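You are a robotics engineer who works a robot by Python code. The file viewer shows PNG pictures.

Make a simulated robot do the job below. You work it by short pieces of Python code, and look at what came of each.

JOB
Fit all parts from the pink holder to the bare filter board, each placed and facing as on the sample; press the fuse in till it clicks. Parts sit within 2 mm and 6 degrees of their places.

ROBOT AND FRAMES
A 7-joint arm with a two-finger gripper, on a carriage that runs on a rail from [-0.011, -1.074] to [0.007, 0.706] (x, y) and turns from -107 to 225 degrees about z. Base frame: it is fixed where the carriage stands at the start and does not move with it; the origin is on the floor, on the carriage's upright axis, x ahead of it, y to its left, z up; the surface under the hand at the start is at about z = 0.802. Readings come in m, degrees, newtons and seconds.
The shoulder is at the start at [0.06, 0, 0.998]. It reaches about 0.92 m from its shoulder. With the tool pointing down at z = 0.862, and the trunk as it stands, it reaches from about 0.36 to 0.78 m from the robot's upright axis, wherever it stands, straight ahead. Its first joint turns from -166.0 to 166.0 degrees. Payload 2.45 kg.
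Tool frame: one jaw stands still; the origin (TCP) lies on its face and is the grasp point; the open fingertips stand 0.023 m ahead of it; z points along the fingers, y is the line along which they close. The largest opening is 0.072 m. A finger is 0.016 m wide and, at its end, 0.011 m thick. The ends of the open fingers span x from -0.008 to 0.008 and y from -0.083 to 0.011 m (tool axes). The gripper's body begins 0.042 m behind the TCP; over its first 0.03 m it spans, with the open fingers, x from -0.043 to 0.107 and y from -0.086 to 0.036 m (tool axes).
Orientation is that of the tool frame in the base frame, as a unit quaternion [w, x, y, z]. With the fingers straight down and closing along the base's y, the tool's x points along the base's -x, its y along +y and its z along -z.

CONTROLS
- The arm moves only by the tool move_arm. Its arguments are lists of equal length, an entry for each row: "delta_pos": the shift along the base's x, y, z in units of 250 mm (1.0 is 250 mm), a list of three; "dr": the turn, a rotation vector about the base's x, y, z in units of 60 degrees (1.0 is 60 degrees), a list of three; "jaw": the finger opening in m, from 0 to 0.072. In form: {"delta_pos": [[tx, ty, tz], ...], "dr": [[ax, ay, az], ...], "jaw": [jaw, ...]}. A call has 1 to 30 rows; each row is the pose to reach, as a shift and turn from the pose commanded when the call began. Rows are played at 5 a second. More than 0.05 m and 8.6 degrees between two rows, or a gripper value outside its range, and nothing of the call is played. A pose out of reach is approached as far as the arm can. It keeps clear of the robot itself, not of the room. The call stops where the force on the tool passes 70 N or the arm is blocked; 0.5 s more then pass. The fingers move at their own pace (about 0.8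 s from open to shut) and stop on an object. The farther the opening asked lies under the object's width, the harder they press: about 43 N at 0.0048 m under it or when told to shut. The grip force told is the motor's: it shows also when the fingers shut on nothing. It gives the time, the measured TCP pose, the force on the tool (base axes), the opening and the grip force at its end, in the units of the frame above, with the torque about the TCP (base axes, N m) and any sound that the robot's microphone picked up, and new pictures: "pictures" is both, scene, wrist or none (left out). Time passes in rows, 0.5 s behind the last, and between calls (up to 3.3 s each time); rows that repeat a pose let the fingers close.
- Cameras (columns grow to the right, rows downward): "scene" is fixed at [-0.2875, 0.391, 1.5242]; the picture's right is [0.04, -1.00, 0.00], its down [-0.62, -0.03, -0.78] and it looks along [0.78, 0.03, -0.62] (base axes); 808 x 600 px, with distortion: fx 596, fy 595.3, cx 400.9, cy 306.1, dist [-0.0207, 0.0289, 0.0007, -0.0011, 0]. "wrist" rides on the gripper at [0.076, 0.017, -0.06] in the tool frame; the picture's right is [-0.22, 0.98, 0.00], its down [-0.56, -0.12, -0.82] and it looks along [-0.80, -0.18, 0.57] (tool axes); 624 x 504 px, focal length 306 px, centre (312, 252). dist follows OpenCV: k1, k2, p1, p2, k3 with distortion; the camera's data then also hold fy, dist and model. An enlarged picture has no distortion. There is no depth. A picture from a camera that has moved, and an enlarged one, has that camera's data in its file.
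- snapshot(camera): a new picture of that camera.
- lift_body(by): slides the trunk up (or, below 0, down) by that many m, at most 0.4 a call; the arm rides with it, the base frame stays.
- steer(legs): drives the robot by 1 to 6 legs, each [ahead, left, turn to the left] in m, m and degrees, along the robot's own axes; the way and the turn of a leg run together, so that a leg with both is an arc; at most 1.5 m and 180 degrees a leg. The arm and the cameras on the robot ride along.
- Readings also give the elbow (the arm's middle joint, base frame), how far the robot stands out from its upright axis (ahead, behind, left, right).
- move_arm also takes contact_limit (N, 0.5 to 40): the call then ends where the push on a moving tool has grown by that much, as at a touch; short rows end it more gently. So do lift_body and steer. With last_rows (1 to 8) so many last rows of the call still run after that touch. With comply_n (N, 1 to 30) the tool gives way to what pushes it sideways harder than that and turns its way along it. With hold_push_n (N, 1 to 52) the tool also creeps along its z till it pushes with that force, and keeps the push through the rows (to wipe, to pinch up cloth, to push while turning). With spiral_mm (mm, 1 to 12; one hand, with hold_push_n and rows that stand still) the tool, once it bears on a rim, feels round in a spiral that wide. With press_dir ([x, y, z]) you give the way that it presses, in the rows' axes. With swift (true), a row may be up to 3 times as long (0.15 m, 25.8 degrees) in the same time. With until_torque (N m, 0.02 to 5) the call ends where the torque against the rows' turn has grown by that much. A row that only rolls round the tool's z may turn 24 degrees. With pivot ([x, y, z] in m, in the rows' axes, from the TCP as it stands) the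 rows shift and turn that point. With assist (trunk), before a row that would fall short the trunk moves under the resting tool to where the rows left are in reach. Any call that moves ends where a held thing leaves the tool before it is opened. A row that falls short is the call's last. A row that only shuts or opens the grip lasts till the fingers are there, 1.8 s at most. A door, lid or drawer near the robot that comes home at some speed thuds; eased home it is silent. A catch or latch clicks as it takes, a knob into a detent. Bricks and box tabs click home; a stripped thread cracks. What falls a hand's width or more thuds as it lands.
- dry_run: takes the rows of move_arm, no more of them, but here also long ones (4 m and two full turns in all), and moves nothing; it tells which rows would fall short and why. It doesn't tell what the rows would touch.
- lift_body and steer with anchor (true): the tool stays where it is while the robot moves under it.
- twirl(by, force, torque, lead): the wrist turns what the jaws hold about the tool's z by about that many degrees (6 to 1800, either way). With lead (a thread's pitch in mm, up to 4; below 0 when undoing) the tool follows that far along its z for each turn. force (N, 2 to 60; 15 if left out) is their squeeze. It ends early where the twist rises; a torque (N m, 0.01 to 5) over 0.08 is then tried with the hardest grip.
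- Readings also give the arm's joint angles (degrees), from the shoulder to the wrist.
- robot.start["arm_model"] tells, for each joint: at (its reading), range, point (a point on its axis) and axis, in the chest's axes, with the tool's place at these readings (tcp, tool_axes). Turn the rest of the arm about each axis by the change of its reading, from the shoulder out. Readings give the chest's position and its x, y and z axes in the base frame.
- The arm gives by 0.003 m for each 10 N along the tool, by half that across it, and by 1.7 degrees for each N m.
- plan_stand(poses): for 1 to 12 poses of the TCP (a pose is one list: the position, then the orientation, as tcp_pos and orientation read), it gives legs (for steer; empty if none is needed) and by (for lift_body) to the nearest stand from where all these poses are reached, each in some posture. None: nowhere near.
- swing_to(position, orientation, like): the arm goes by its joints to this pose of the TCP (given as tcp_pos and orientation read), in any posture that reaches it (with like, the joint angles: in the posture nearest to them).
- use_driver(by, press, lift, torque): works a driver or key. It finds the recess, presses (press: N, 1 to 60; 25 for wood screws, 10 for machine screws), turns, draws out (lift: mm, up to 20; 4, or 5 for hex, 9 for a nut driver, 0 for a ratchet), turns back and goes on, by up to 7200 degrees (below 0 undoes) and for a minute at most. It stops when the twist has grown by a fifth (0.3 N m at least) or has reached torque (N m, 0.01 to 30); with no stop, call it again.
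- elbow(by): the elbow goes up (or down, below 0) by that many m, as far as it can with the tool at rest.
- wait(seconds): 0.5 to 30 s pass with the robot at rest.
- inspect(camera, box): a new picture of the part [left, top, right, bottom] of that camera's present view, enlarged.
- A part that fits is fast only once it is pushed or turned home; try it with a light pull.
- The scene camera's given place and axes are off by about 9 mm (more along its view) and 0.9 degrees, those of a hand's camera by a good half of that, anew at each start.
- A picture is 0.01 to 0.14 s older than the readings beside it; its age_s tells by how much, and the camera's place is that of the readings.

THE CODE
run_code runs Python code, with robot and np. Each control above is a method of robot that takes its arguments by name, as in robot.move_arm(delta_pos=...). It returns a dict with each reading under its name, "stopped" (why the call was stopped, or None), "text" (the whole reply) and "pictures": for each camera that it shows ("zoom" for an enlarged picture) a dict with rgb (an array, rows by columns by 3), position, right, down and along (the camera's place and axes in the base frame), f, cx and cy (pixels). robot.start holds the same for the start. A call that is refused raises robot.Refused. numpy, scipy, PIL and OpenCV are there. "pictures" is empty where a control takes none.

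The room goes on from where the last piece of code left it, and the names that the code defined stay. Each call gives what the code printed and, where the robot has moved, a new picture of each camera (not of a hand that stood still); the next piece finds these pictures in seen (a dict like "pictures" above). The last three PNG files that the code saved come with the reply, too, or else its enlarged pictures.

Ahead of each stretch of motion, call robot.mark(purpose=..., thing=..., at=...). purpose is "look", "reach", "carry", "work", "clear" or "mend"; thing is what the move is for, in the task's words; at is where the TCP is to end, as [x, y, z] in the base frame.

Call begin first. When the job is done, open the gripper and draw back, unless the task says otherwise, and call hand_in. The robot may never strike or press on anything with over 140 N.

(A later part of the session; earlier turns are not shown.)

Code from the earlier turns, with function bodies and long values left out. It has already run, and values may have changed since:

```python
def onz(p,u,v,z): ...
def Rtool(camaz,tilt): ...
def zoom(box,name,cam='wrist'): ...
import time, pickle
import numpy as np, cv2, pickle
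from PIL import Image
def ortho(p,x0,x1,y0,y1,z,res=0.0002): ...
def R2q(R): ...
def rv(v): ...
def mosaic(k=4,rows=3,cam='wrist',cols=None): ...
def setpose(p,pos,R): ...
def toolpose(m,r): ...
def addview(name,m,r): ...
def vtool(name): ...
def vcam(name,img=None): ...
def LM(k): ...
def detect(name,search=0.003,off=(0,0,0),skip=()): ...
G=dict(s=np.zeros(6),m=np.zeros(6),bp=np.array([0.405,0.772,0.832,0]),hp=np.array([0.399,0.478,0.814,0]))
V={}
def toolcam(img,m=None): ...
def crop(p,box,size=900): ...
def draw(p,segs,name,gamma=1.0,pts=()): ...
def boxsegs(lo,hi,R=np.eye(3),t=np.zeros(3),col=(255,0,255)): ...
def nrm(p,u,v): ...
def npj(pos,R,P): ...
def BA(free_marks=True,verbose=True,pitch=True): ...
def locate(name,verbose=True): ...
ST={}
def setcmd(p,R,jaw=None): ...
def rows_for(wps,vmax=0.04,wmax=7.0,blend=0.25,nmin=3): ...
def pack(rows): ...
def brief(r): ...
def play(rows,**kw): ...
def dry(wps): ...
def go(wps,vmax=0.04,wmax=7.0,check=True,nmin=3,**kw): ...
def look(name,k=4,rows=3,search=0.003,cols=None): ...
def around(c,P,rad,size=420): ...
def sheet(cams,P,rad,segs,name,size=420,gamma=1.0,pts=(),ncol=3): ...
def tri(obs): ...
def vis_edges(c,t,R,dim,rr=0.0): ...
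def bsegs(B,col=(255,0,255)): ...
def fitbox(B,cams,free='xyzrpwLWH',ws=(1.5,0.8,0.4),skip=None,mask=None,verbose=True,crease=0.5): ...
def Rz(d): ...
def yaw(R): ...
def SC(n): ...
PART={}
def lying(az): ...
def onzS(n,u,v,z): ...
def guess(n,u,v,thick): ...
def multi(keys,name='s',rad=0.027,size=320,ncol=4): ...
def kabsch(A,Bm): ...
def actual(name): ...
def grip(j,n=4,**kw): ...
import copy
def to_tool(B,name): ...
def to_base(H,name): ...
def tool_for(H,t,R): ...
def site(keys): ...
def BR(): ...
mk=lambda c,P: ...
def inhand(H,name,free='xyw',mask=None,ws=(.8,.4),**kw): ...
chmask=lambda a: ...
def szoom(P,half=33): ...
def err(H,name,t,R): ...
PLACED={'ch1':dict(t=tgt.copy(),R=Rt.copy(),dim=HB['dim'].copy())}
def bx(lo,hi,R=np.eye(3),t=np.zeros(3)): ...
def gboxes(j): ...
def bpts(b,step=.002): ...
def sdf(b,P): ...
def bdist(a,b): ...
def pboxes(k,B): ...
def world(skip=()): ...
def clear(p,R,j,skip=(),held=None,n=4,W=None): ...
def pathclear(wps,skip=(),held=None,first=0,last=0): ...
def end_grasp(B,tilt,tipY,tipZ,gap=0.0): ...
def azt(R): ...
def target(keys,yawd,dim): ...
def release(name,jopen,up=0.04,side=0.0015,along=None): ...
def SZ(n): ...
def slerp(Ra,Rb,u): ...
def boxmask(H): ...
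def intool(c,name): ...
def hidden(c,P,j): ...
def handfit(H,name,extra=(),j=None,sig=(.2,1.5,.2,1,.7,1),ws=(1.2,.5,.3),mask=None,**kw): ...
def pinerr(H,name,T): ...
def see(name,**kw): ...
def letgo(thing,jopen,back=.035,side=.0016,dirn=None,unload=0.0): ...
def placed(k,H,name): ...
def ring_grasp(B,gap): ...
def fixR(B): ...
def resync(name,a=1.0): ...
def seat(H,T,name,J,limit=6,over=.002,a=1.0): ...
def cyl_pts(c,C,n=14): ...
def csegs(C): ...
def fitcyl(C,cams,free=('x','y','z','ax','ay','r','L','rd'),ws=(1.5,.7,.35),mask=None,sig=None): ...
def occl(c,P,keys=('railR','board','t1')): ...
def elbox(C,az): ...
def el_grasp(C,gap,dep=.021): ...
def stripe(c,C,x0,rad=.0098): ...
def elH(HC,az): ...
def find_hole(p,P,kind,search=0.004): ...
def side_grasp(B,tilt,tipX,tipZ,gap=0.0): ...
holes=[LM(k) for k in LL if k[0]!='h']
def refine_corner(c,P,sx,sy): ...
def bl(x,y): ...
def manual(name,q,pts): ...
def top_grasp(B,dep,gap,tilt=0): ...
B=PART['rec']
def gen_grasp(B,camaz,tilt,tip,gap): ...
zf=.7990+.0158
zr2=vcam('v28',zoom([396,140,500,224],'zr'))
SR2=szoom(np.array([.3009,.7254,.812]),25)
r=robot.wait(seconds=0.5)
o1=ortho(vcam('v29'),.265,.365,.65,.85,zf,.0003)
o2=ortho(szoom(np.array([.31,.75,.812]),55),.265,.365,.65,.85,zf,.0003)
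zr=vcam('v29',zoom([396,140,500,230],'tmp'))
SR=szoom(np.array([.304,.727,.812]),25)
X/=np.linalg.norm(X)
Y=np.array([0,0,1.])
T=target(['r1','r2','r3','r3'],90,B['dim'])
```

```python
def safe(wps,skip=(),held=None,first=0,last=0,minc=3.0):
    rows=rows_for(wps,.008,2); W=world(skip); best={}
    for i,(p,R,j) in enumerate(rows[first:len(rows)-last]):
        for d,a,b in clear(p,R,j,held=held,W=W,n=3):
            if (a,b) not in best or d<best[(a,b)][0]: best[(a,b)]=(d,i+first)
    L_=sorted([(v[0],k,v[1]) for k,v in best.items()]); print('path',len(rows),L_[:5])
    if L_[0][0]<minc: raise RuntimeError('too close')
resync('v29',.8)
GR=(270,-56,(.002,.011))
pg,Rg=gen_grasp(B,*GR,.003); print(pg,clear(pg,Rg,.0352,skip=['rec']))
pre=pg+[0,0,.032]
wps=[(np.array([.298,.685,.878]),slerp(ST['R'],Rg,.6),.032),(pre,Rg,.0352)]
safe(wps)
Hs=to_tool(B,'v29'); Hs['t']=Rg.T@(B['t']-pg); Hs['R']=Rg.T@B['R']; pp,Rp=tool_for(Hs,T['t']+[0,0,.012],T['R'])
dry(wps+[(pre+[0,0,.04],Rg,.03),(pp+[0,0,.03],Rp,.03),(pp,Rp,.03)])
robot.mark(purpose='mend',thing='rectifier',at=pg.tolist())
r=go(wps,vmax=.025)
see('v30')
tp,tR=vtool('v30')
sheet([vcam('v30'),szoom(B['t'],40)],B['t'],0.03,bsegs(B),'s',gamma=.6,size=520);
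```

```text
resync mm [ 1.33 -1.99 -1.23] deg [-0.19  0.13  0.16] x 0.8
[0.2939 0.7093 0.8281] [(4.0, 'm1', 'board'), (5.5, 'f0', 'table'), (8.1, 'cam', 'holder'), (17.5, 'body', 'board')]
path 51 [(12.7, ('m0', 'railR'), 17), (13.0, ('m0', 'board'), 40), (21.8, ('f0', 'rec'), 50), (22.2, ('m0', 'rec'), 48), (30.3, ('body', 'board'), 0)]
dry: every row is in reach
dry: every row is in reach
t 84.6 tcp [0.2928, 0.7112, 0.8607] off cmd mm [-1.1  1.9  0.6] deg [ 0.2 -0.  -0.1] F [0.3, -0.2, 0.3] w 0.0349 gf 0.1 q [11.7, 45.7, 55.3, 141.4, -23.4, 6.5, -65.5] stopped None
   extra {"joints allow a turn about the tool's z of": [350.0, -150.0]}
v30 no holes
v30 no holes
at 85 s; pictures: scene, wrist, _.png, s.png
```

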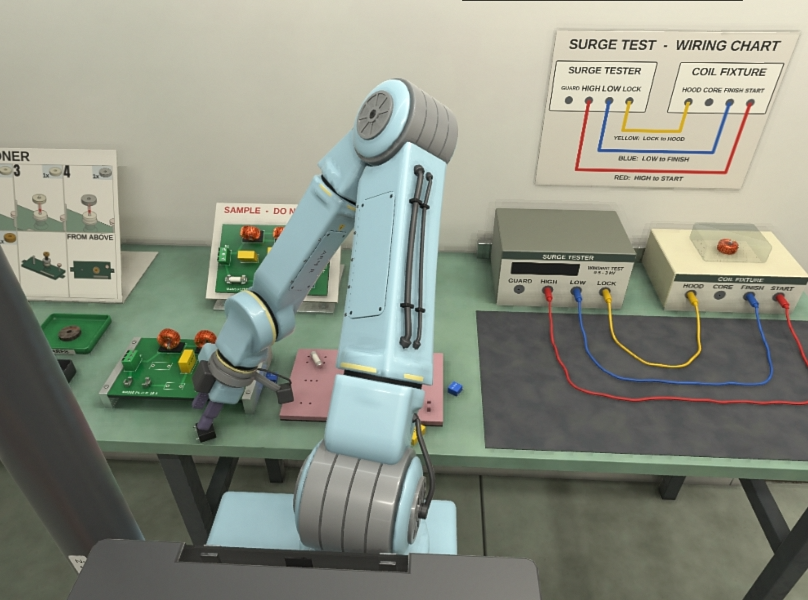

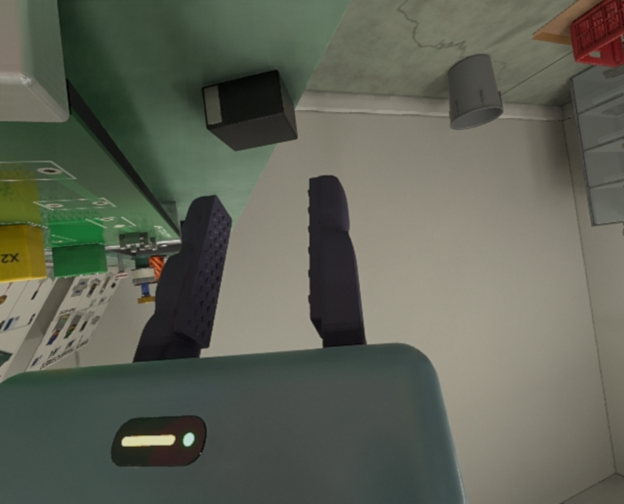

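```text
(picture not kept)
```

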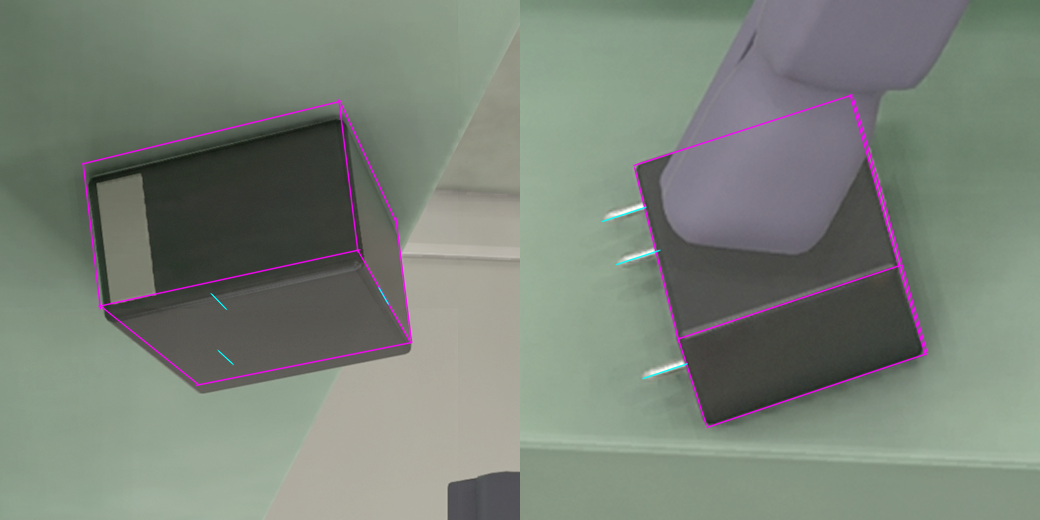

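```python
def locate_by(B,name,j=None,ws=(2,1,.4),sig=(1,1,1)):
    N=copy.deepcopy(B); tp,tR=vtool(name); ct=intool(vcam(name),name); j=ST['r']['grip_width'] if j is None else j
    fitbox(N,[vcam(name)],'xyz',ws=ws,sig=sig,mask=lambda c,P: hidden(ct,tR.T@(P-tp),j),verbose=False); d=N['t']-B['t']; V[name]['d'][:3]-=d; print('hand offset mm',np.round(-d*1e3,2))
locate_by(B,'v30')
resync('v30',.6)
pg,Rg=gen_grasp(B,*GR,.0003); y=Rg[:,1]
wps=[(pg+y*.0025+[0,0,.016],Rg,.035),(pg+y*.002+[0,0,.002],Rg,.0345),(pg,Rg,.033)]
safe(wps,skip=['rec'],minc=2.5)
r=go(wps,vmax=0.008,contact_limit=5)
assert not r['stopped']
J=.0248; r=grip(J,2)
see('v31',rows=3)
sc=szoom(B['t'],40)
HB=to_tool(B,'v31'); Bh=to_base(HB,'v31')
sheet([vcam('v31'),sc],Bh['t'],0.03,bsegs(Bh),'s',size=520,gamma=.6);
```

```text
hand offset mm [ 0.4  -1.25 -0.83]
resync mm [-0.9  -0.21 -0.19] deg [ 0.18 -0.   -0.02] x 0.6
path 7 [(3.6, ('m1', 'board'), 6), (5.5, ('f0', 'table'), 6), (8.2, ('cam', 'holder'), 6), (14.4, ('m0', 'board'), 1), (32.3, ('m1', 'railR'), 0)]
dry: every row is in reach
t 86.5 tcp [0.2947, 0.7116, 0.8286] off cmd mm [-1.6  1.   0.5] deg [ 0.1  0.2 -0.1] F [0.1, -0.4, 0.2] w 0.0326 gf 0.1 q [7.2, 49.2, 48.7, 140.7, -24.2, 1.4, -65.3] stopped None
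   extra {"joints allow a turn about the tool's z of": [350.0, -160.0]}
t 87.4 tcp [0.2947, 0.7116, 0.8286] off cmd mm [-1.6  1.   0.5] deg [0.1 0.2 0.1] F [0.6, -0.7, 0.2] w 0.028 gf 25.9 q [7.2, 49.2, 48.7, 140.7, -24.2, 1.4, -65.3] stopped None
   extra {'mean force': [0.27, 0.06, 0.17], "joints allow a turn about the tool's z of": [350.0, -160.0]}
v31 no holes
v31 no holes
at 87 s; pictures: scene, wrist, _.png, s.png
```

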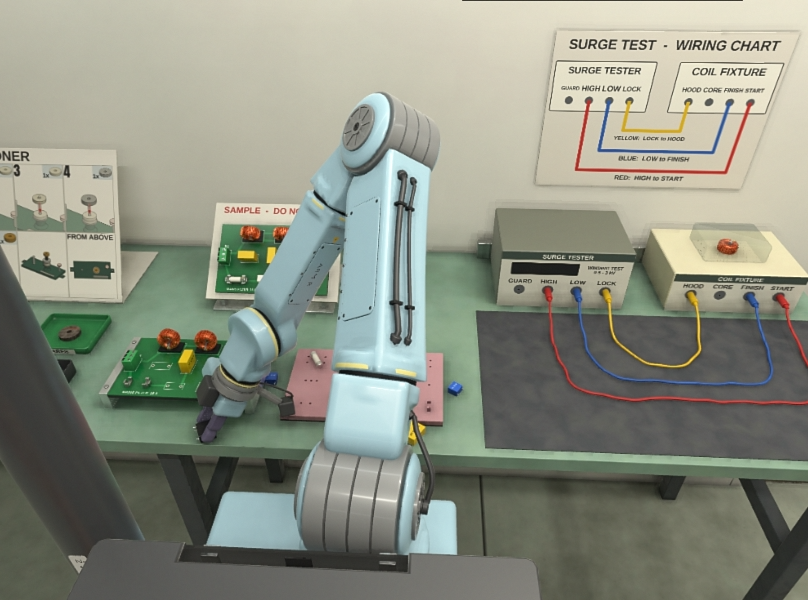

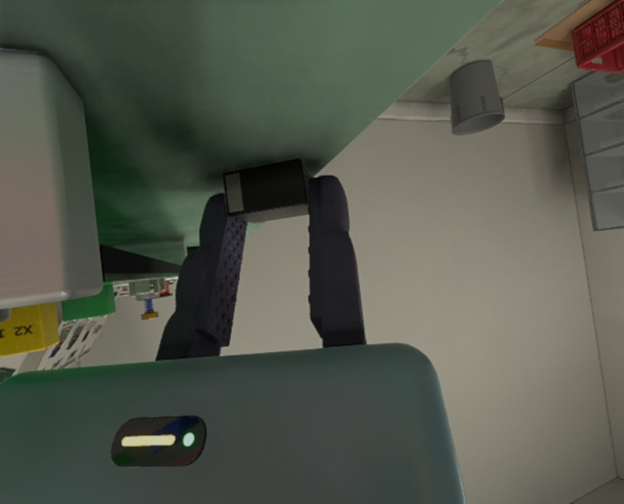

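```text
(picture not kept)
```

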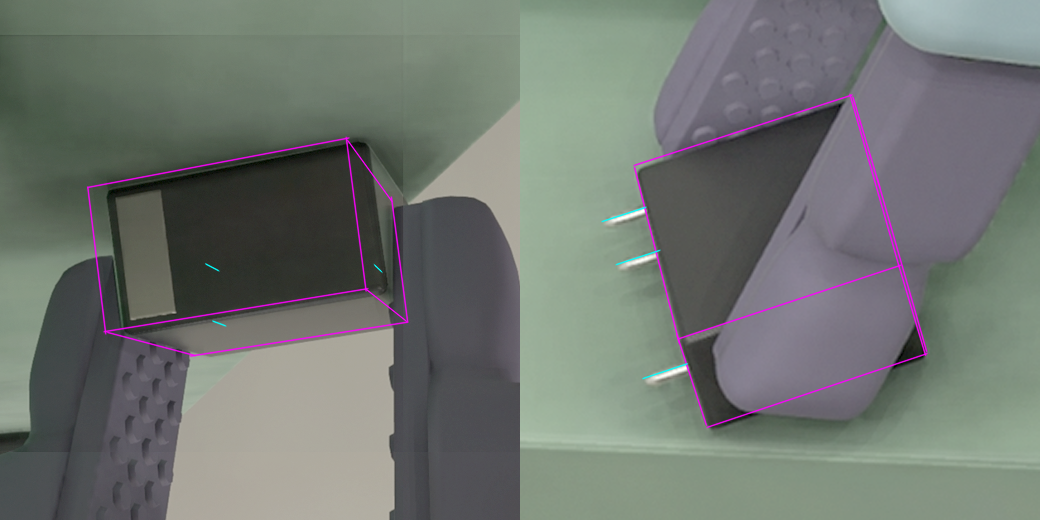

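```python
HB['t'][1]=-HB['dim'][0]/2+.0003
HB=handfit(HB,'v31',sig=(1,1,1,.7,.3,.7),ws=(1.2,.5,.3))
H31=copy.deepcopy(HB)
T=target(['r1','r2','r3','r3'],90,HB['dim'])
p,R=tool_for(HB,T['t']+[0,0,.013],T['R']); print(p,azt(R))
p0,R0_=ST['p'].copy(),ST['R'].copy()
wps=[(p0+[-.002,0,.035],R0_,J),(p0+[0.01,0,.07],slerp(R0_,R,.25),J),(p+[-0.01,0,.03],slerp(R0_,R,.92),J),(p,R,J)]
safe(wps,skip=['rec'],held=HB,first=3)
robot.mark(purpose='carry',thing='rectifier',at=(p-[0,0,.013]).tolist())
r=go(wps,vmax=.03)
see('v32')
HB=handfit(HB,'v32',sig=(.4,.4,.4,.5,.3,.5),ws=(.8,.4))
Bh=pinerr(HB,'v32',T); sc=szoom(Bh['t'],50)
sheet([vcam('v32'),sc],Bh['t']-[0,0,.01],0.033,bsegs(Bh),'s',size=600,gamma=0.6,pts=holes);
```

```text
n 109 med mm 0.055 t [ 0.003  -0.0138  0.023 ] dim [28.75 15.84 24.98] X [-0.    -1.    -0.003] Z [ 0.827  0.002 -0.563]
in-hand shift mm [-0.53  0.27 -0.21] deg [ 0.1   0.05 -0.  ]
[0.3969 0.7255 0.869 ] (np.float64(359.2), np.float64(-55.8), np.float64(0.1))
path 59 [(13.0, ('held', 'board'), 58), (16.7, ('m1', 'x2a'), 58), (18.5, ('m0', 'x2a'), 56), (19.7, ('m1', 'board'), 3), (24.3, ('m0', 'board'), 4)]
dry: every row is in reach
t 91.6 tcp [0.3974, 0.7258, 0.8695] off cmd mm [0.5 0.3 0.5] deg [ 0.1  0.1 -0.1] F [0.0, -0.1, 0.5] w 0.028 gf 26.4 q [-72.9, 39.8, -18.9, 139.7, -138.9, 52.0, -7.4] stopped None
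   extra {"joints allow a turn about the tool's z of": [240.0, -210.0]}
v32 11 holes; offset mm [ 0.9657 -0.8658  0.    ] sd [0.1658 0.3102 0.    ]
v32 11 rms mm 0.015 d [-0.88  0.89 -0.62] [ 0.01 -0.   -0.02]
v32 11 holes; offset mm [-0.0006  0.0004  0.    ] sd [0.0141 0.0197 0.    ]
v32 11 rms mm 0.017 d [-0.88  0.89 -0.62] [ 0.01 -0.01 -0.02]
n 111 med mm 0.055 t [ 0.003  -0.0138  0.023 ] dim [28.75 15.84 24.98] X [-0.001 -1.    -0.003] Z [ 0.826  0.001 -0.564]
in-hand shift mm [ 0.03 -0.03  0.06] deg [ 0.    0.08 -0.02]
pin tips - holes mm [-1.3   1.21  7.75] [-1.3   1.2   7.75] [-1.33  1.2   7.74] | deg [ 0.01  0.   -0.08]
at 92 s; pictures: scene, wrist, _.png, s.png
```

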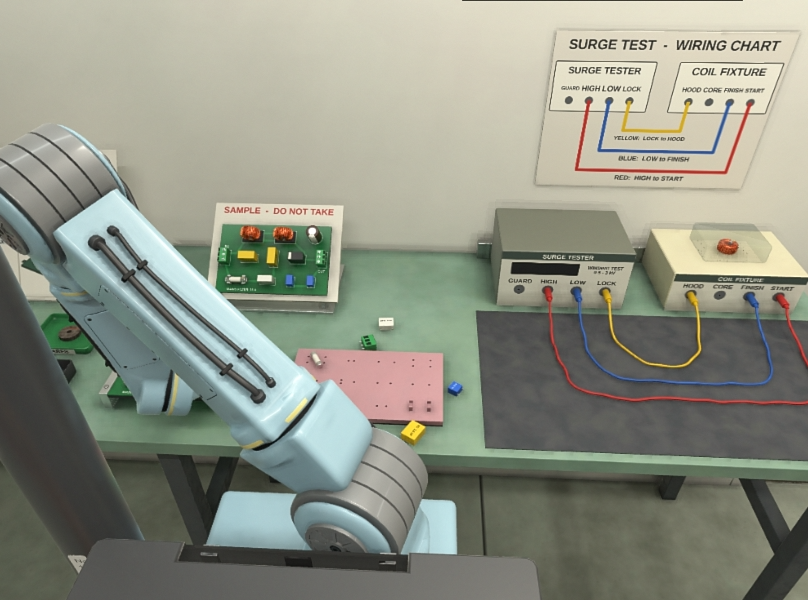

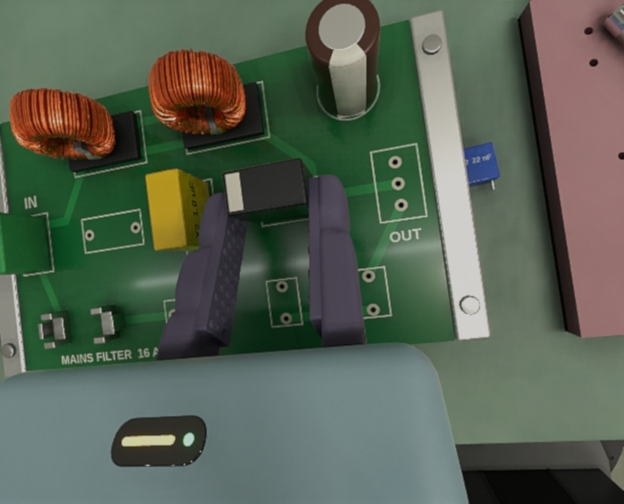

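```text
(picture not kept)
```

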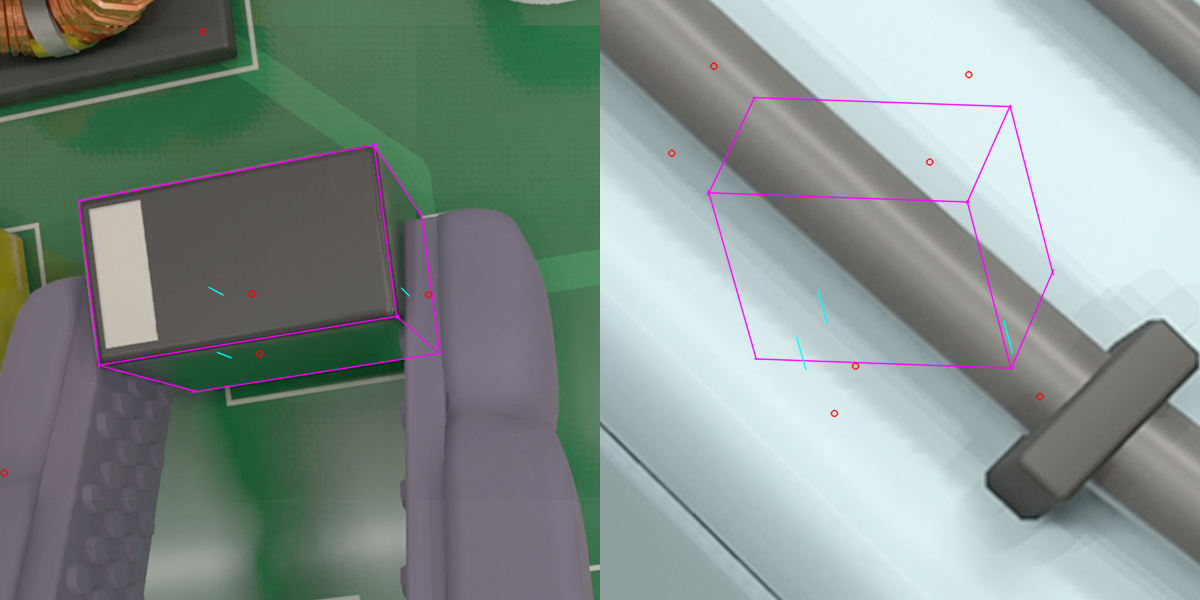

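```python
resync('v32',.7)
p,R=tool_for(HB,T['t']+[0,0,.0075],T['R'])
r=go([(p,R,J)],vmax=.008)
see('v33',rows=3); Bh=pinerr(HB,'v33',T)
```

```text
resync mm [-1.39  1.19 -0.23] deg [ 0.03  0.08 -0.1 ] x 0.7
dry: every row is in reach
t 92.4 tcp [0.3972, 0.7245, 0.8631] off cmd mm [ 0.3 -0.9 -0.4] deg [ 0.1 -0.  -0.2] F [0.6, -0.3, -0.1] w 0.028 gf 25.4 q [-72.2, 40.8, -18.5, 139.8, -140.2, 52.8, -6.2] stopped None
   extra {"joints allow a turn about the tool's z of": [240.0, -210.0]}
v33 12 holes; offset mm [0.3785 0.2966 0.    ] sd [0.0572 0.0637 0.    ]
v33 12 rms mm 0.024 d [-0.38 -0.26 -0.12] [-0.01 -0.03 -0.03]
v33 12 holes; offset mm [-0.0019 -0.0032  0.    ] sd [0.0197 0.0318 0.    ]
v33 12 rms mm 0.026 d [-0.39 -0.26 -0.13] [-0.01 -0.03 -0.04]
pin tips - holes mm [-0.03 -1.24  1.57] [-0.03 -1.26  1.57] [-0.08 -1.25  1.54] | deg [ 0.06  0.01 -0.13]
at 92 s; pictures: scene, wrist, _.png
```

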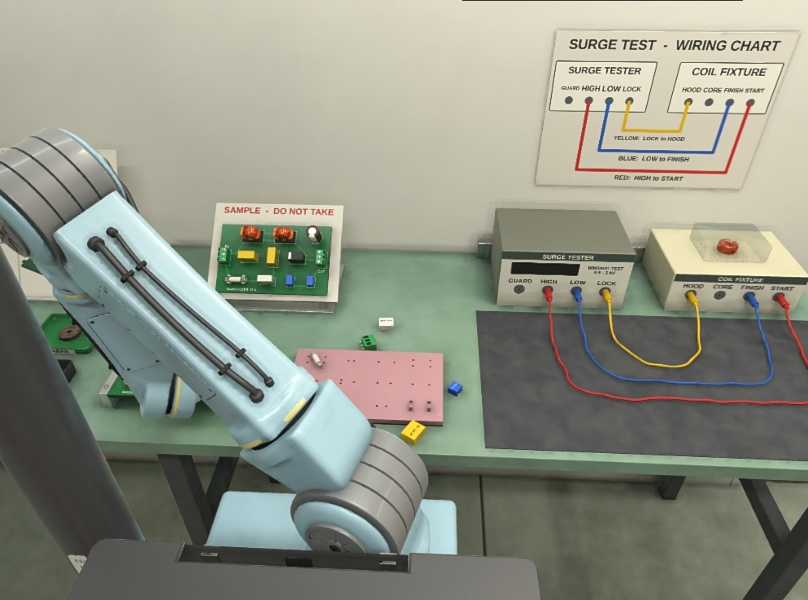

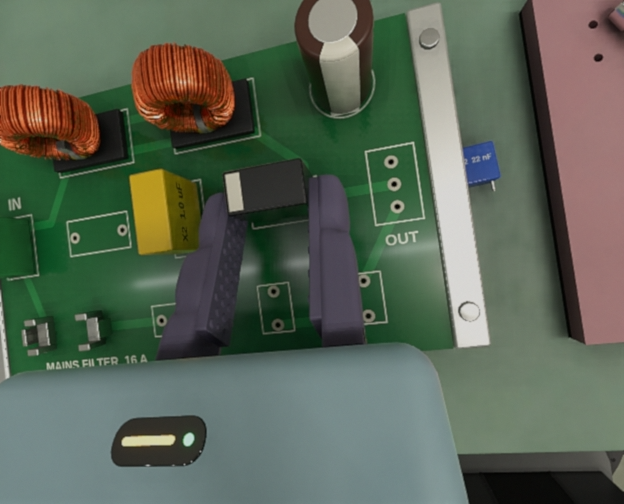

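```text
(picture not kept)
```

```python
THING='rectifier'
r=seat(HB,T,'v33',J,limit=5,a=.6)
see('v34',rows=3); HB=handfit(HB,'v34',sig=(.4,.4,.4,.5,1,.5),ws=(.8,.4)); Bh=pinerr(HB,'v34',T)
sheet([vcam('v34')],Bh['t']-[0,0,.01],0.033,bsegs(Bh),'s',size=600,gamma=0.6,pts=holes);
```

```text
resync mm [-0.08 -1.23 -0.96] deg [ 0.06  0.01 -0.13] x 0.6
t 94.9 tcp [0.3973, 0.7266, 0.8567] off cmd mm [0. 0. 0.] deg [0. 0. 0.] F [-0.9, 0.3, 0.1] w 0.028 gf 26.2 q [-72.0, 42.0, -18.0, 139.4, -140.7, 53.6, -5.3] stopped stopped in row 9: the force on the tool changed by as much as was asked; the commanded pose now lies on the row's line, as far along as the tool got
   extra {"joints allow a turn about the tool's z of": [240.0, -210.0], 'stopped in row 9': "the force on the tool changed by as much as was asked; the commanded pose now lies on the row's line, as far along as the tool got"}
v34 12 holes; offset mm [0.88   0.3526 0.    ] sd [0.1056 0.1343 0.    ]
v34 12 rms mm 0.017 d [-0.84 -0.26 -0.22] [-0.05  0.02 -0.06]
v34 12 holes; offset mm [0.0021 0.0027 0.    ] sd [0.0177 0.02   0.    ]
v34 12 rms mm 0.019 d [-0.85 -0.26 -0.22] [-0.05  0.01 -0.06]
n 111 med mm 0.086 t [ 0.0031 -0.0138  0.023 ] dim [28.75 15.84 24.98] X [-0.001 -1.    -0.003] Z [ 0.825  0.001 -0.566]
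in-hand shift mm [ 0.02 -0.   -0.02] deg [ 0.01  0.13 -0.02]
pin tips - holes mm [ 0.35  0.53 -4.87] [ 0.35  0.5  -4.83] [ 0.27  0.52 -4.94] | deg [ 0.23 -0.33 -0.19]
at 95 s; pictures: scene, wrist, _.png, s.png
```

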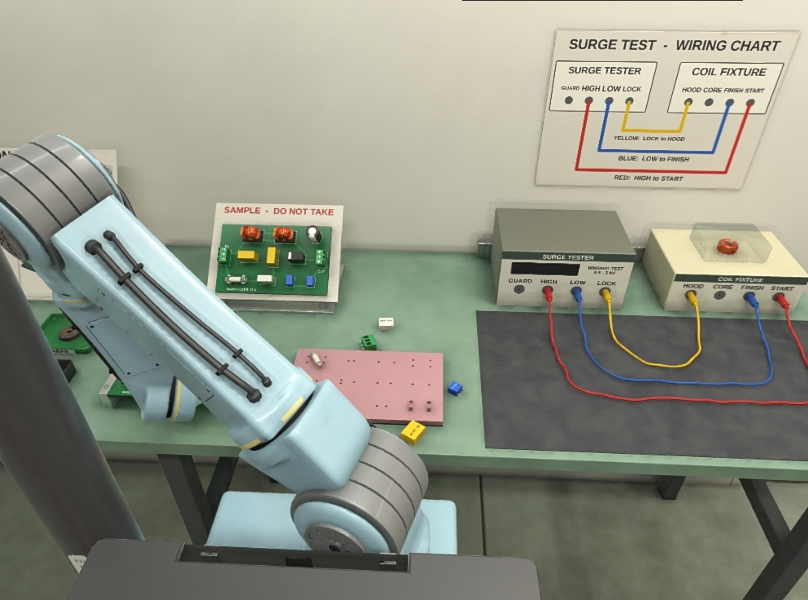

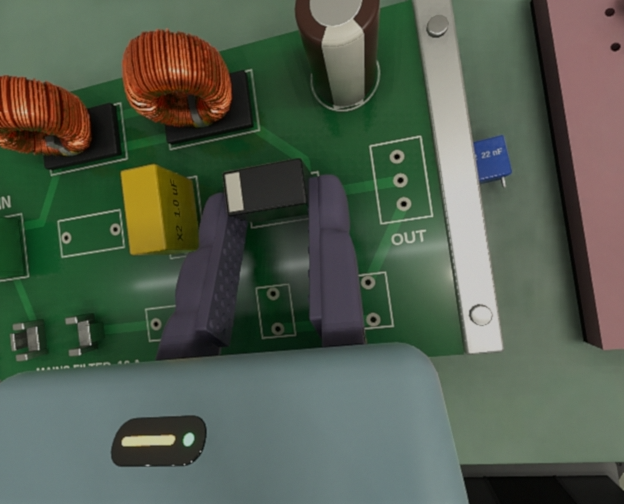

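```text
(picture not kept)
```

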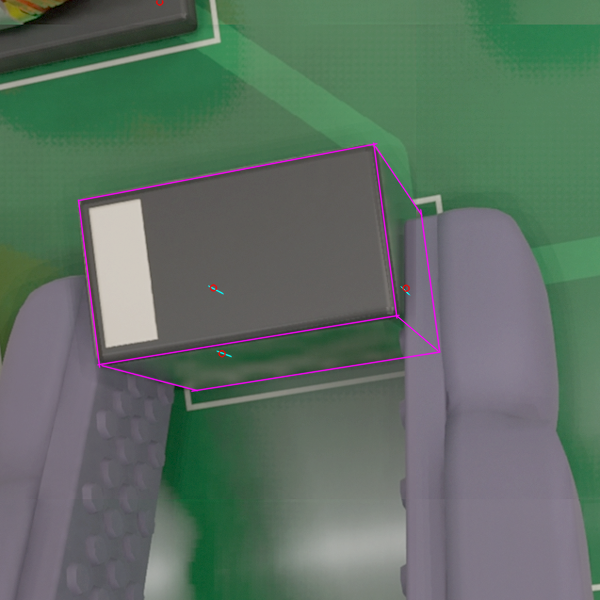

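```python
placed('rec',HB,'v34')
B=PART['y2a']; B['dim']=PART['y2b']['dim'].copy(); B['t'][2]=PART['y2b']['t'][2]
cams=[SZ('a'),vcam('v22'),vcam('v23'),vcam('v21')]
fitbox(B,cams,'xyzwLWH',ws=(1,.5,.3)); B['pins']=[(-.0075,0),(.0075,0)]
sheet(cams,B['t'],0.02,bsegs(B),'s',size=340,ncol=4,gamma=.7)
def edge_grasp(B,zt,gap,off=.0012):
    """fingers straight down on the lying part's bottom (fixed jaw) and top faces, tips at height zt"""
    y=-B['R'][:,2]; z=np.array([0,0,-1.]); x=np.cross(y,z); p=B['t']+y*(B['dim'][2]/2+gap)+x*off; p[2]=zt+.023; return p,np.c_[x,y,z]
zt=B['t'][2]+.0015
pg,Rg=edge_grasp(B,zt,.002); print(pg,azt(Rg),clear(pg,Rg,.025,skip=['y2a']))
```

```text
n 385 med mm 0.053 t [0.4245 0.6503 0.805 ] dim [18.77 11.82 17.92] X [ 0.051 -0.999  0.   ] Z [0.999 0.051 0.   ]
[0.4137 0.6486 0.8295] (np.float64(272.9), np.float64(0.0), np.float64(-0.0)) [(3.5, 'm1', 'railR'), (3.5, 'motor', 'el'), (7.5, 'f0', 'table'), (15.5, 'm1', 'board')]
at 95 s; pictures: s.png
```

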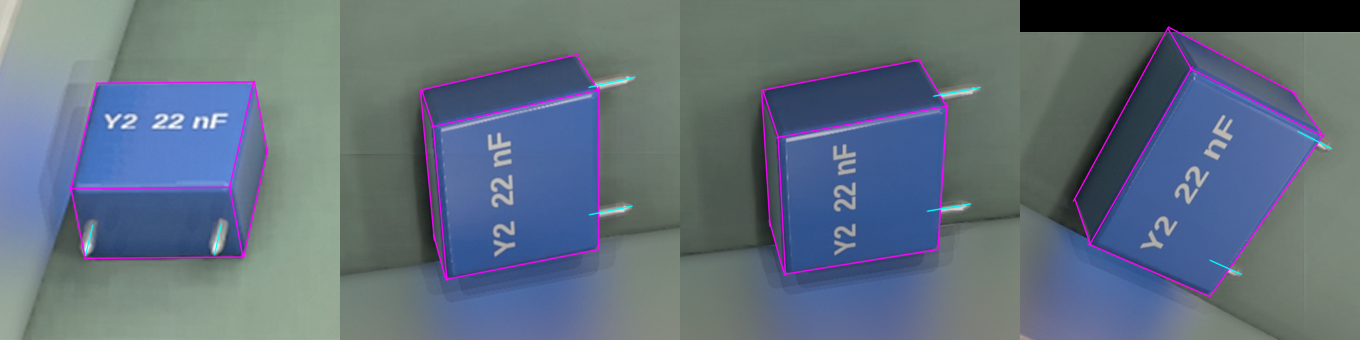

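```python
r=letgo('rectifier',.033,back=.035,side=.0014,dirn=[-.3,0,1])
def edge_grasp(B,zt,gap,off=.001,tilt=2.5):
    y=-B['R'][:,2]; z=np.array([0,0,-1.]); x=np.cross(y,z); tip=B['t']+y*(B['dim'][2]/2+gap)+x*off; tip[2]=zt
    R=Rtool(np.degrees(np.arctan2(x[1],x[0])),tilt); return tip-.023*R[:,2],R
zt=B['t'][2]+.0018
pg,Rg=edge_grasp(B,zt,.003); print(pg,azt(Rg),clear(pg,Rg,.026,skip=['y2a']))
pre=pg+[0,-.001,.018]
wps=[(np.array([.40,.665,.905]),slerp(ST['R'],Rg,.65),.028),(pre+[0,-.006,.035],Rg,.026),(pre,Rg,.026)]
safe(wps)
robot.mark(purpose='reach',thing='Y2 capacitor by the rail',at=pg.tolist())
r=go(wps,vmax=.025)
see('v35')
sheet([vcam('v35')],B['t'],0.03,bsegs(B),'s',gamma=.6,size=520);
```

```text
t 96.7 tcp [0.3867, 0.7253, 0.8875] off cmd mm [-0.5  0.1 -2.7] deg [-0.5  0.   0.5] F [0.6, -0.5, 0.4] w 0.0327 gf 0.1 q [-74.5, 36.1, -19.2, 141.2, -136.0, 51.4, -10.9] stopped None
   extra {"joints allow a turn about the tool's z of": [240.0, -210.0]}
[0.4127 0.6477 0.8298] (np.float64(272.9), np.float64(2.5), np.float64(-0.0)) [(4.0, 'm0', 'railR'), (6.1, 'motor', 'el'), (7.4, 'f0', 'table'), (16.2, 'm1', 'board')]
path 57 [(5.0, ('m0', 'railR'), 56), (13.9, ('f0', 'y2a'), 56), (15.0, ('f0', 'rec'), 0), (15.2, ('m0', 'rec'), 1), (17.1, ('m0', 'board'), 56)]
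dry: every row is in reach
t 100.7 tcp [0.413, 0.6455, 0.8482] off cmd mm [ 0.3 -1.2  0.4] deg [ 0.2 -0.2  0.7] F [-0.7, 0.0, -0.5] w 0.0267 gf 0.0 q [-16.9, 32.9, 14.4, 128.1, -22.4, 22.2, -54.7] stopped None
   extra {"joints allow a turn about the tool's z of": [360.0, -150.0]}
v35 9 holes; offset mm [0.6165 0.4991 0.    ] sd [0.2239 0.2982 0.    ]
v35 9 rms mm 0.008 d [-0.68  0.18 -0.39] [ 0.03 -0.02 -0.04]
v35 9 holes; offset mm [0.0031 0.0008 0.    ] sd [0.0092 0.0171 0.    ]
v35 9 rms mm 0.008 d [-0.68  0.17 -0.39] [ 0.03 -0.02 -0.04]
at 101 s; pictures: scene, wrist, _.png, s.png
```

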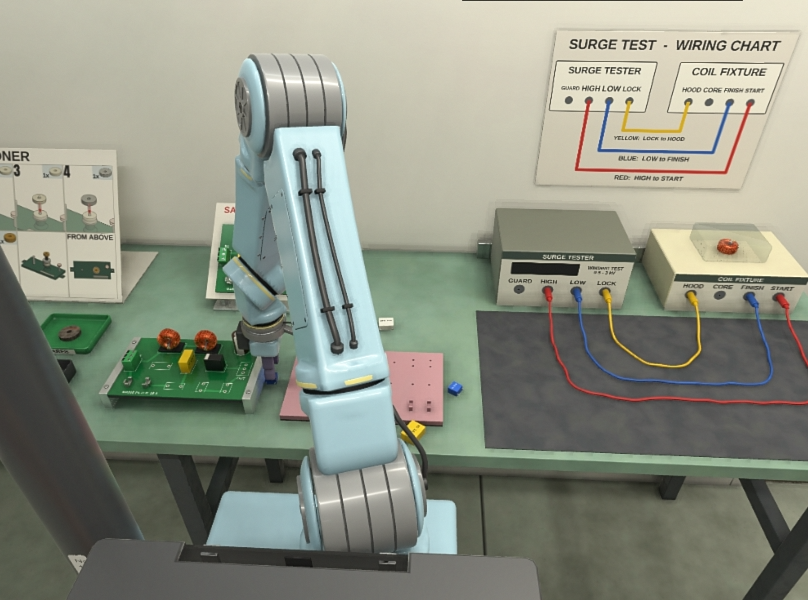

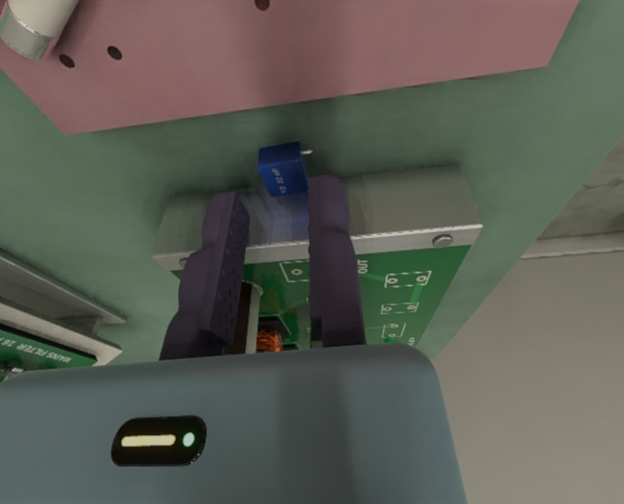

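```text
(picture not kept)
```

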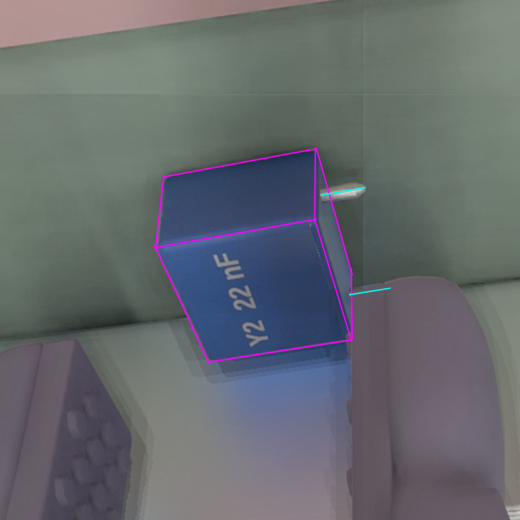

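```python
for n in V: V[n]['off']=n in ('v11','v12','v24','v27','v28','v33','v6','v20') or len(V[n]['obs'])<5
old=dict(bp=G['bp'].copy(),hp=G['hp'].copy())
t=time.time(); BA(pitch=False,free_marks=False); print(time.time()-t,G['bp']-old['bp'],G['hp']-old['hp'])
```

```text
S rms mm 0.01828960509126333
v1 21 rms mm 0.008 d [ 0.36  0.46 -0.1 ] [ 0.   -0.03  0.  ]
v2 23 rms mm 0.008 d [0.42 0.37 0.39] [ 0.07  0.02 -0.05]
v3 18 rms mm 0.006 d [ 0.51 -0.    0.05] [ 0.02 -0.01  0.02]
v4 5 rms mm 0.006 d [-0.37 -0.23  0.63] [0.03 0.03 0.06]
v5 9 rms mm 0.004 d [-0.78 -0.05 -0.21] [-0.04 -0.01  0.09]
v7 9 rms mm 0.005 d [ 0.9  -0.36  0.57] [-0.    0.01 -0.05]
v8 15 rms mm 0.006 d [-0.15  0.18  0.19] [-0.05  0.03  0.01]
v9 5 rms mm 0.006 d [-0.7   0.18 -0.06] [-0.    0.01 -0.06]
v10 13 rms mm 0.019 d [ 0.16 -0.75 -0.08] [-0.03 -0.07 -0.1 ]
v13 15 rms mm 0.010 d [ 0.04 -0.01 -0.43] [-0.06  0.01 -0.02]
v15 9 rms mm 0.009 d [-0.52 -0.09 -0.11] [-0.04 -0.02  0.05]
v16 7 rms mm 0.004 d [-0.39  0.26  0.37] [-0.01  0.01 -0.03]
v17 5 rms mm 0.006 d [-0.36  0.3  -0.15] [ 0.01  0.01 -0.02]
v19 13 rms mm 0.005 d [ 1.13 -0.64 -0.18] [ 0.05 -0.03 -0.  ]
v21 12 rms mm 0.005 d [0.35 0.73 0.05] [0.   0.01 0.  ]
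v22 12 rms mm 0.010 d [ 0.11  0.35 -0.14] [0.02 0.01 0.03]
v23 11 rms mm 0.005 d [-0.11 -0.54  0.29] [ 0.01  0.07 -0.  ]
v29 24 rms mm 0.010 d [ 0.92 -0.7  -0.51] [-0.01 -0.01  0.  ]
v32 11 rms mm 0.011 d [-0.23  0.7  -0.3 ] [ 0.02 -0.02 -0.01]
v34 12 rms mm 0.013 d [-0.19 -0.44  0.11] [-0.04  0.   -0.05]
v35 9 rms mm 0.008 d [-0.69  0.19 -0.31] [ 0.03 -0.02 -0.03]
finger res mm [-0.8 -0.2 -0.7  0.4 -0.8  0.4  0.8 -0.4  1.2  0.6  0.1 -0.4  1.3  0. ]
mount [ 5.1329 -0.0441 -2.9965] [-0.6038 -0.0189 -0.3794] scene [-10.1804   0.0314   4.1269] [ 0.3794 -0.7988  0.1318]
board [ 0.4185  0.7869  0.8338 -0.0114] holder [ 0.4151  0.4849  0.8117 -0.0112] [-0.0318]
4.897351980209351 [ 0.0002 -0.      0.0007 -0.0001] [0.0002 0.     0.0007 0.0001]
at 101 s; pictures: none, as the robot has not moved
```

```python
sh=np.array([.0002,0,.0007])
for D in (PART,PLACED):
    for k in D: D[k]['t']=D[k]['t']+sh
for n in V:
    if V[n].get('off') and V[n]['obs']: locate(n,False)
B=PART['y2a']; fitbox(B,[SZ('a'),vcam('v22'),vcam('v23'),vcam('v21')],'xyzw',ws=(.6,.3))
resync('v35',.6)
zt=B['t'][2]+.0018
pg,Rg=edge_grasp(B,zt,.0003); y=Rg[:,1]
r=go([(pg+y*.002+[0,0,.006],Rg,.026),(pg+y*.0012+[0,0,.001],Rg,.025),(pg,Rg,.023)],vmax=0.006,contact_limit=4)
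see('v36'); tp,tR=vtool('v36'); print('tip above part centre mm',(tp+tR[:,2]*.023-B['t'])[2]*1e3,'gap',(tR.T@(B['t']-tp))[1]*1e3+B['dim'][2]*500)
sheet([vcam('v36'),szoom(B['t'],30)],B['t'],0.022,bsegs(B),'s',gamma=.6,size=560);
```

```text
n 379 med mm 0.053 t [0.4247 0.6503 0.8057] dim [18.77 11.82 17.92] X [ 0.051 -0.999  0.   ] Z [0.999 0.051 0.   ]
resync mm [-0.22 -1.6  -0.08] deg [ 0.25 -0.22  0.68] x 0.6
dry: every row is in reach
t 102.9 tcp [0.4153, 0.6492, 0.8299] off cmd mm [-0.2  1.4 -0.6] deg [ 0.3 -0.1  0.2] F [0.3, -0.4, 1.7] w 0.0232 gf 0.2 q [-18.5, 35.6, 12.7, 127.6, -22.5, 19.5, -52.8] stopped None
   extra {"joints allow a turn about the tool's z of": [360.0, -160.0]}
v36 7 holes; offset mm [-0.2151 -0.3063  0.    ] sd [0.1587 0.4131 0.    ]
v36 7 rms mm 0.013 d [ 0.17 -0.48  0.44] [-0.06 -0.03 -0.08]
v36 8 holes; offset mm [0.0018 0.0006 0.    ] sd [0.0086 0.0166 0.    ]
v36 8 rms mm 0.009 d [ 0.17 -0.48  0.44] [-0.06 -0.03 -0.08]
tip above part centre mm 1.1751828846293666 gap -0.8381602426450669
at 103 s; pictures: scene, wrist, _.png, s.png
```

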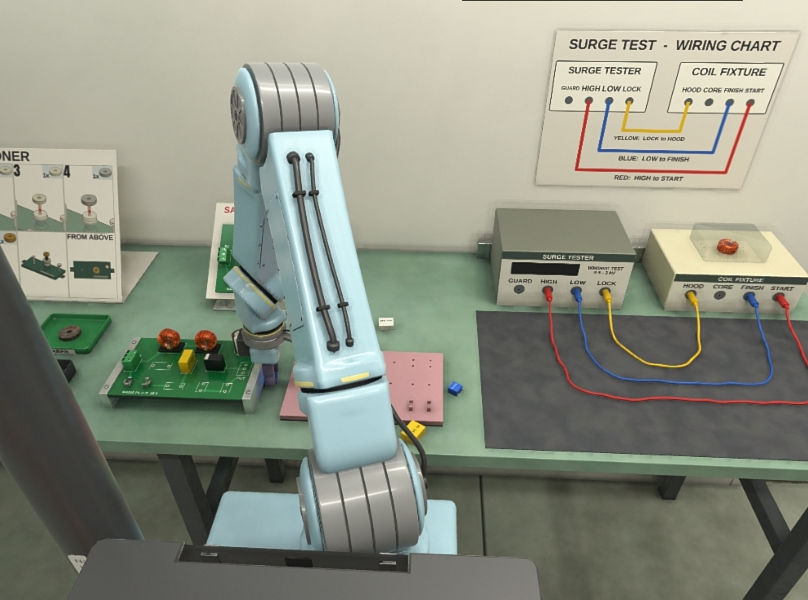

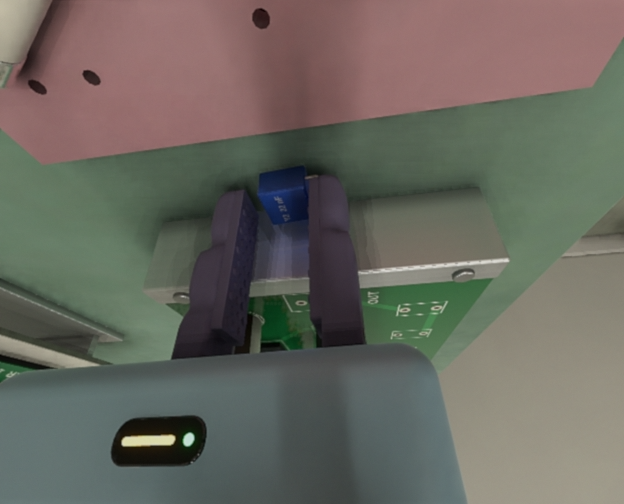

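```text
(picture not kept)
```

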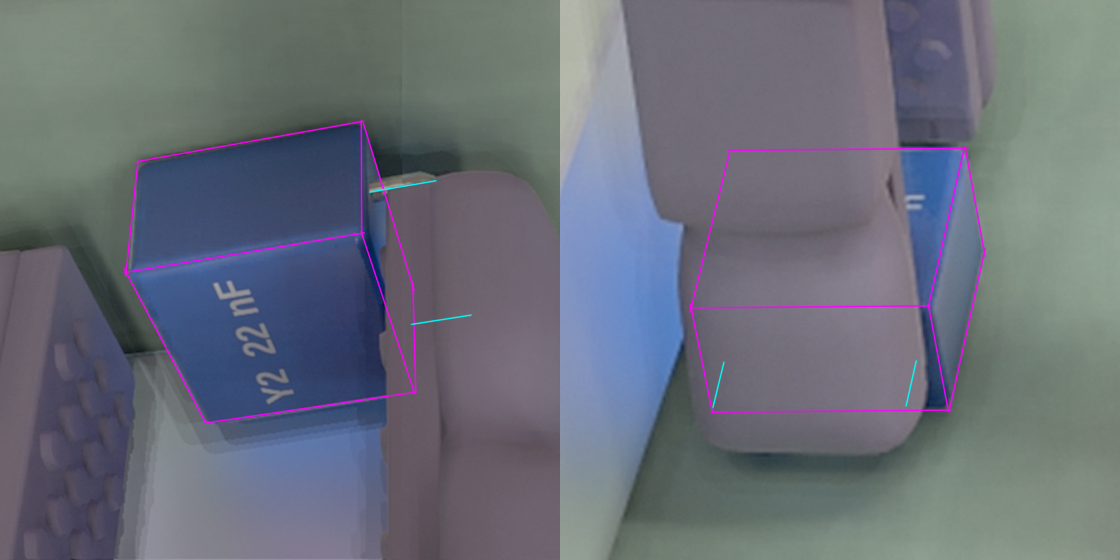

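```python
J=.0150
r=play([(ST['p']+[0,0,.0003],ST['R'],J)]*2)
see('v37',rows=2)
HB=to_tool(B,'v37'); HB=handfit(HB,'v37',sig=(.3,1.5,.5,2,1,1))
Bh=to_base(HB,'v37')
sheet([vcam('v37')],Bh['t'],0.022,bsegs(Bh),'s',gamma=.6,size=500); print(HB['t'],HB['R'])
```

```text
t 103.7 tcp [0.4153, 0.6492, 0.8302] off cmd mm [-0.2  1.4 -0.6] deg [ 0.3 -0.1  0.2] F [0.1, 0.0, 0.1] w 0.017 gf 18.6 q [-18.5, 35.5, 12.7, 127.7, -22.5, 19.5, -52.8] stopped None
   extra {"joints allow a turn about the tool's z of": [360.0, -160.0]}
v37 3 holes; offset mm [-0.4016  0.3775  0.    ] sd [0.1534 0.0327 0.    ]
v37 3 rms mm 0.009 d [ 0.21 -0.49  0.43] [-0.02  0.   -0.09]
v37 3 holes; offset mm [-0.003   0.0006  0.    ] sd [0.012  0.0058 0.    ]
v37 3 rms mm 0.007 d [ 0.2  -0.49  0.44] [-0.02 -0.   -0.09]
n 53 med mm 0.082 t [-0.0008 -0.0088  0.0244] dim [18.77 11.82 17.92] X [ 0.999  0.004 -0.047] Z [ 0.004 -1.     0.004]
in-hand shift mm [-0.06  0.93 -0.12] deg [-0.03 -0.06  0.08]
[-0.0008 -0.0088  0.0244] [[ 0.9989  0.0473  0.0045]
 [ 0.0043  0.0039 -1.    ]
 [-0.0473  0.9989  0.0037]]
at 104 s; pictures: scene, wrist, _.png, s.png
```

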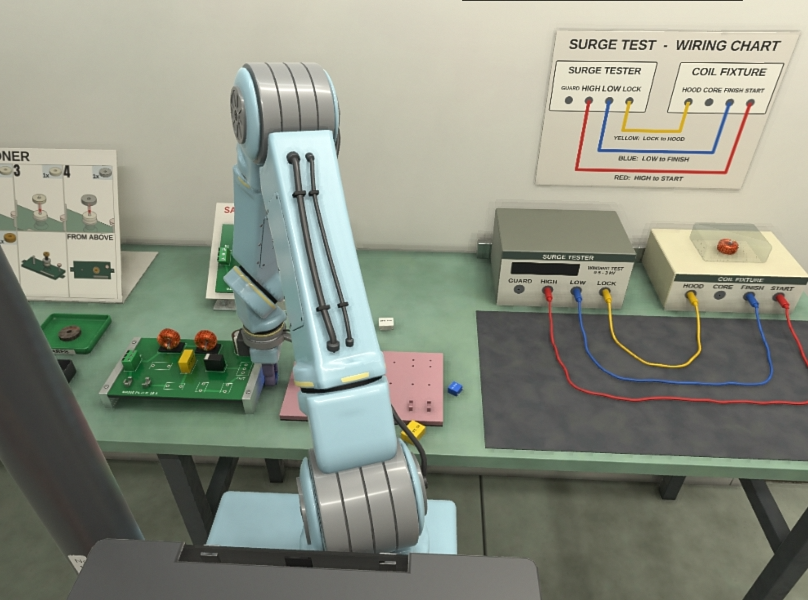

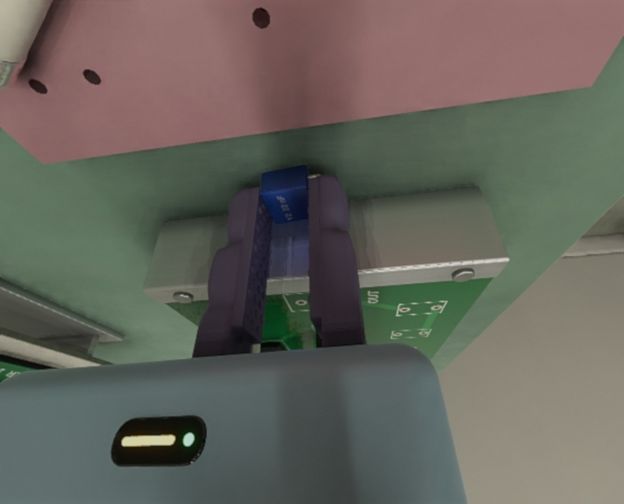

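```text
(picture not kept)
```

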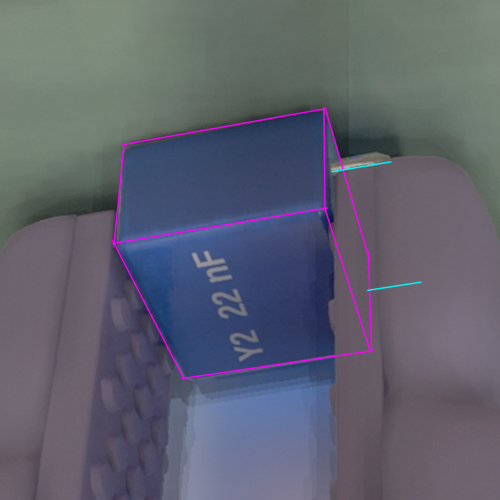

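```python
resync('v37',.7)
TL=dict(t=np.array([.388,.510,G['hp'][2]+HB['dim'][1]/2]),R=lying(190),dim=HB['dim'].copy(),pins=HB['pins'],rr=.0007)
pg2,Rg2=end_grasp(TL,38,-.002,.0075,.002); print(azt(Rg2),clear(pg2,Rg2,.026,skip=['y2a']))
p,R=tool_for(HB,TL['t'],TL['R']); print(p,azt(R))
p0,R0_=ST['p'].copy(),ST['R'].copy()
wps=[(p0+[0,-.003,.012],R0_,J),(p0+[-.004,-.02,.04],R0_,J),(p+[0.003,.02,.028],R,J),(p+[0,0,.005],R,J)]
safe(wps,skip=['y2a'],held=HB,first=2)
robot.mark(purpose='carry',thing='Y2 capacitor, set down for an end grip',at=p.tolist())
r=go(wps,vmax=.025)
see('v38',rows=2); HB=handfit(HB,'v38',sig=(.3,.3,.5,2,1,1)); Bh=err(HB,'v38',TL['t'],TL['R'])
```

```text
resync mm [-0.59 -0.02 -0.63] deg [ 0.28 -0.17  0.17] x 0.7
(np.float64(190.0), np.float64(-52.0), np.float64(-0.0)) [(-12.2, 'wrist', 'sample'), (1.6, 'f0', 'holder'), (13.6, 'f0', 'table'), (15.1, 'motor', 'fuse')]
[0.3796 0.5065 0.842 ] (np.float64(280.2), np.float64(2.7), np.float64(-0.2))
path 25 [(5.0, ('held', 'holder'), 24), (7.5, ('held', 'railR'), 2), (15.4, ('held', 'table'), 2), (27.7, ('held', 'board'), 4), (30.4, ('body', 'el'), 7)]
dry: every row is in reach
t 106.2 tcp [0.3797, 0.506, 0.8467] off cmd mm [ 0.1 -0.5 -0.3] deg [-0.2  0.2 -0.4] F [0.2, 0.1, 0.4] w 0.0167 gf 19.2 q [3.9, 28.5, 15.2, 141.7, -27.5, 13.4, -70.4] stopped None
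   extra {"joints allow a turn about the tool's z of": [360.0, -140.0]}
v38 7 holes; offset mm [-0.1687 -0.2595  0.    ] sd [0.0276 0.0318 0.    ]
v38 7 rms mm 0.008 d [ 0.17  0.29 -0.06] [-0.03 -0.02  0.03]
v38 7 holes; offset mm [ 0.0012 -0.0005  0.    ] sd [0.0082 0.0059 0.    ]
v38 7 rms mm 0.006 d [ 0.17  0.29 -0.06] [-0.03 -0.02  0.02]
n 54 med mm 0.046 t [-0.0009 -0.0088  0.0244] dim [18.77 11.82 17.92] X [ 0.999  0.004 -0.048] Z [ 0.003 -1.    -0.004]
in-hand shift mm [-0.01  0.05 -0.04] deg [ 0.46  0.03 -0.06]
part error mm [-0.19 -0.23  4.48] deg [-0.16 -0.29 -0.26]
at 106 s; pictures: scene, wrist, _.png
```

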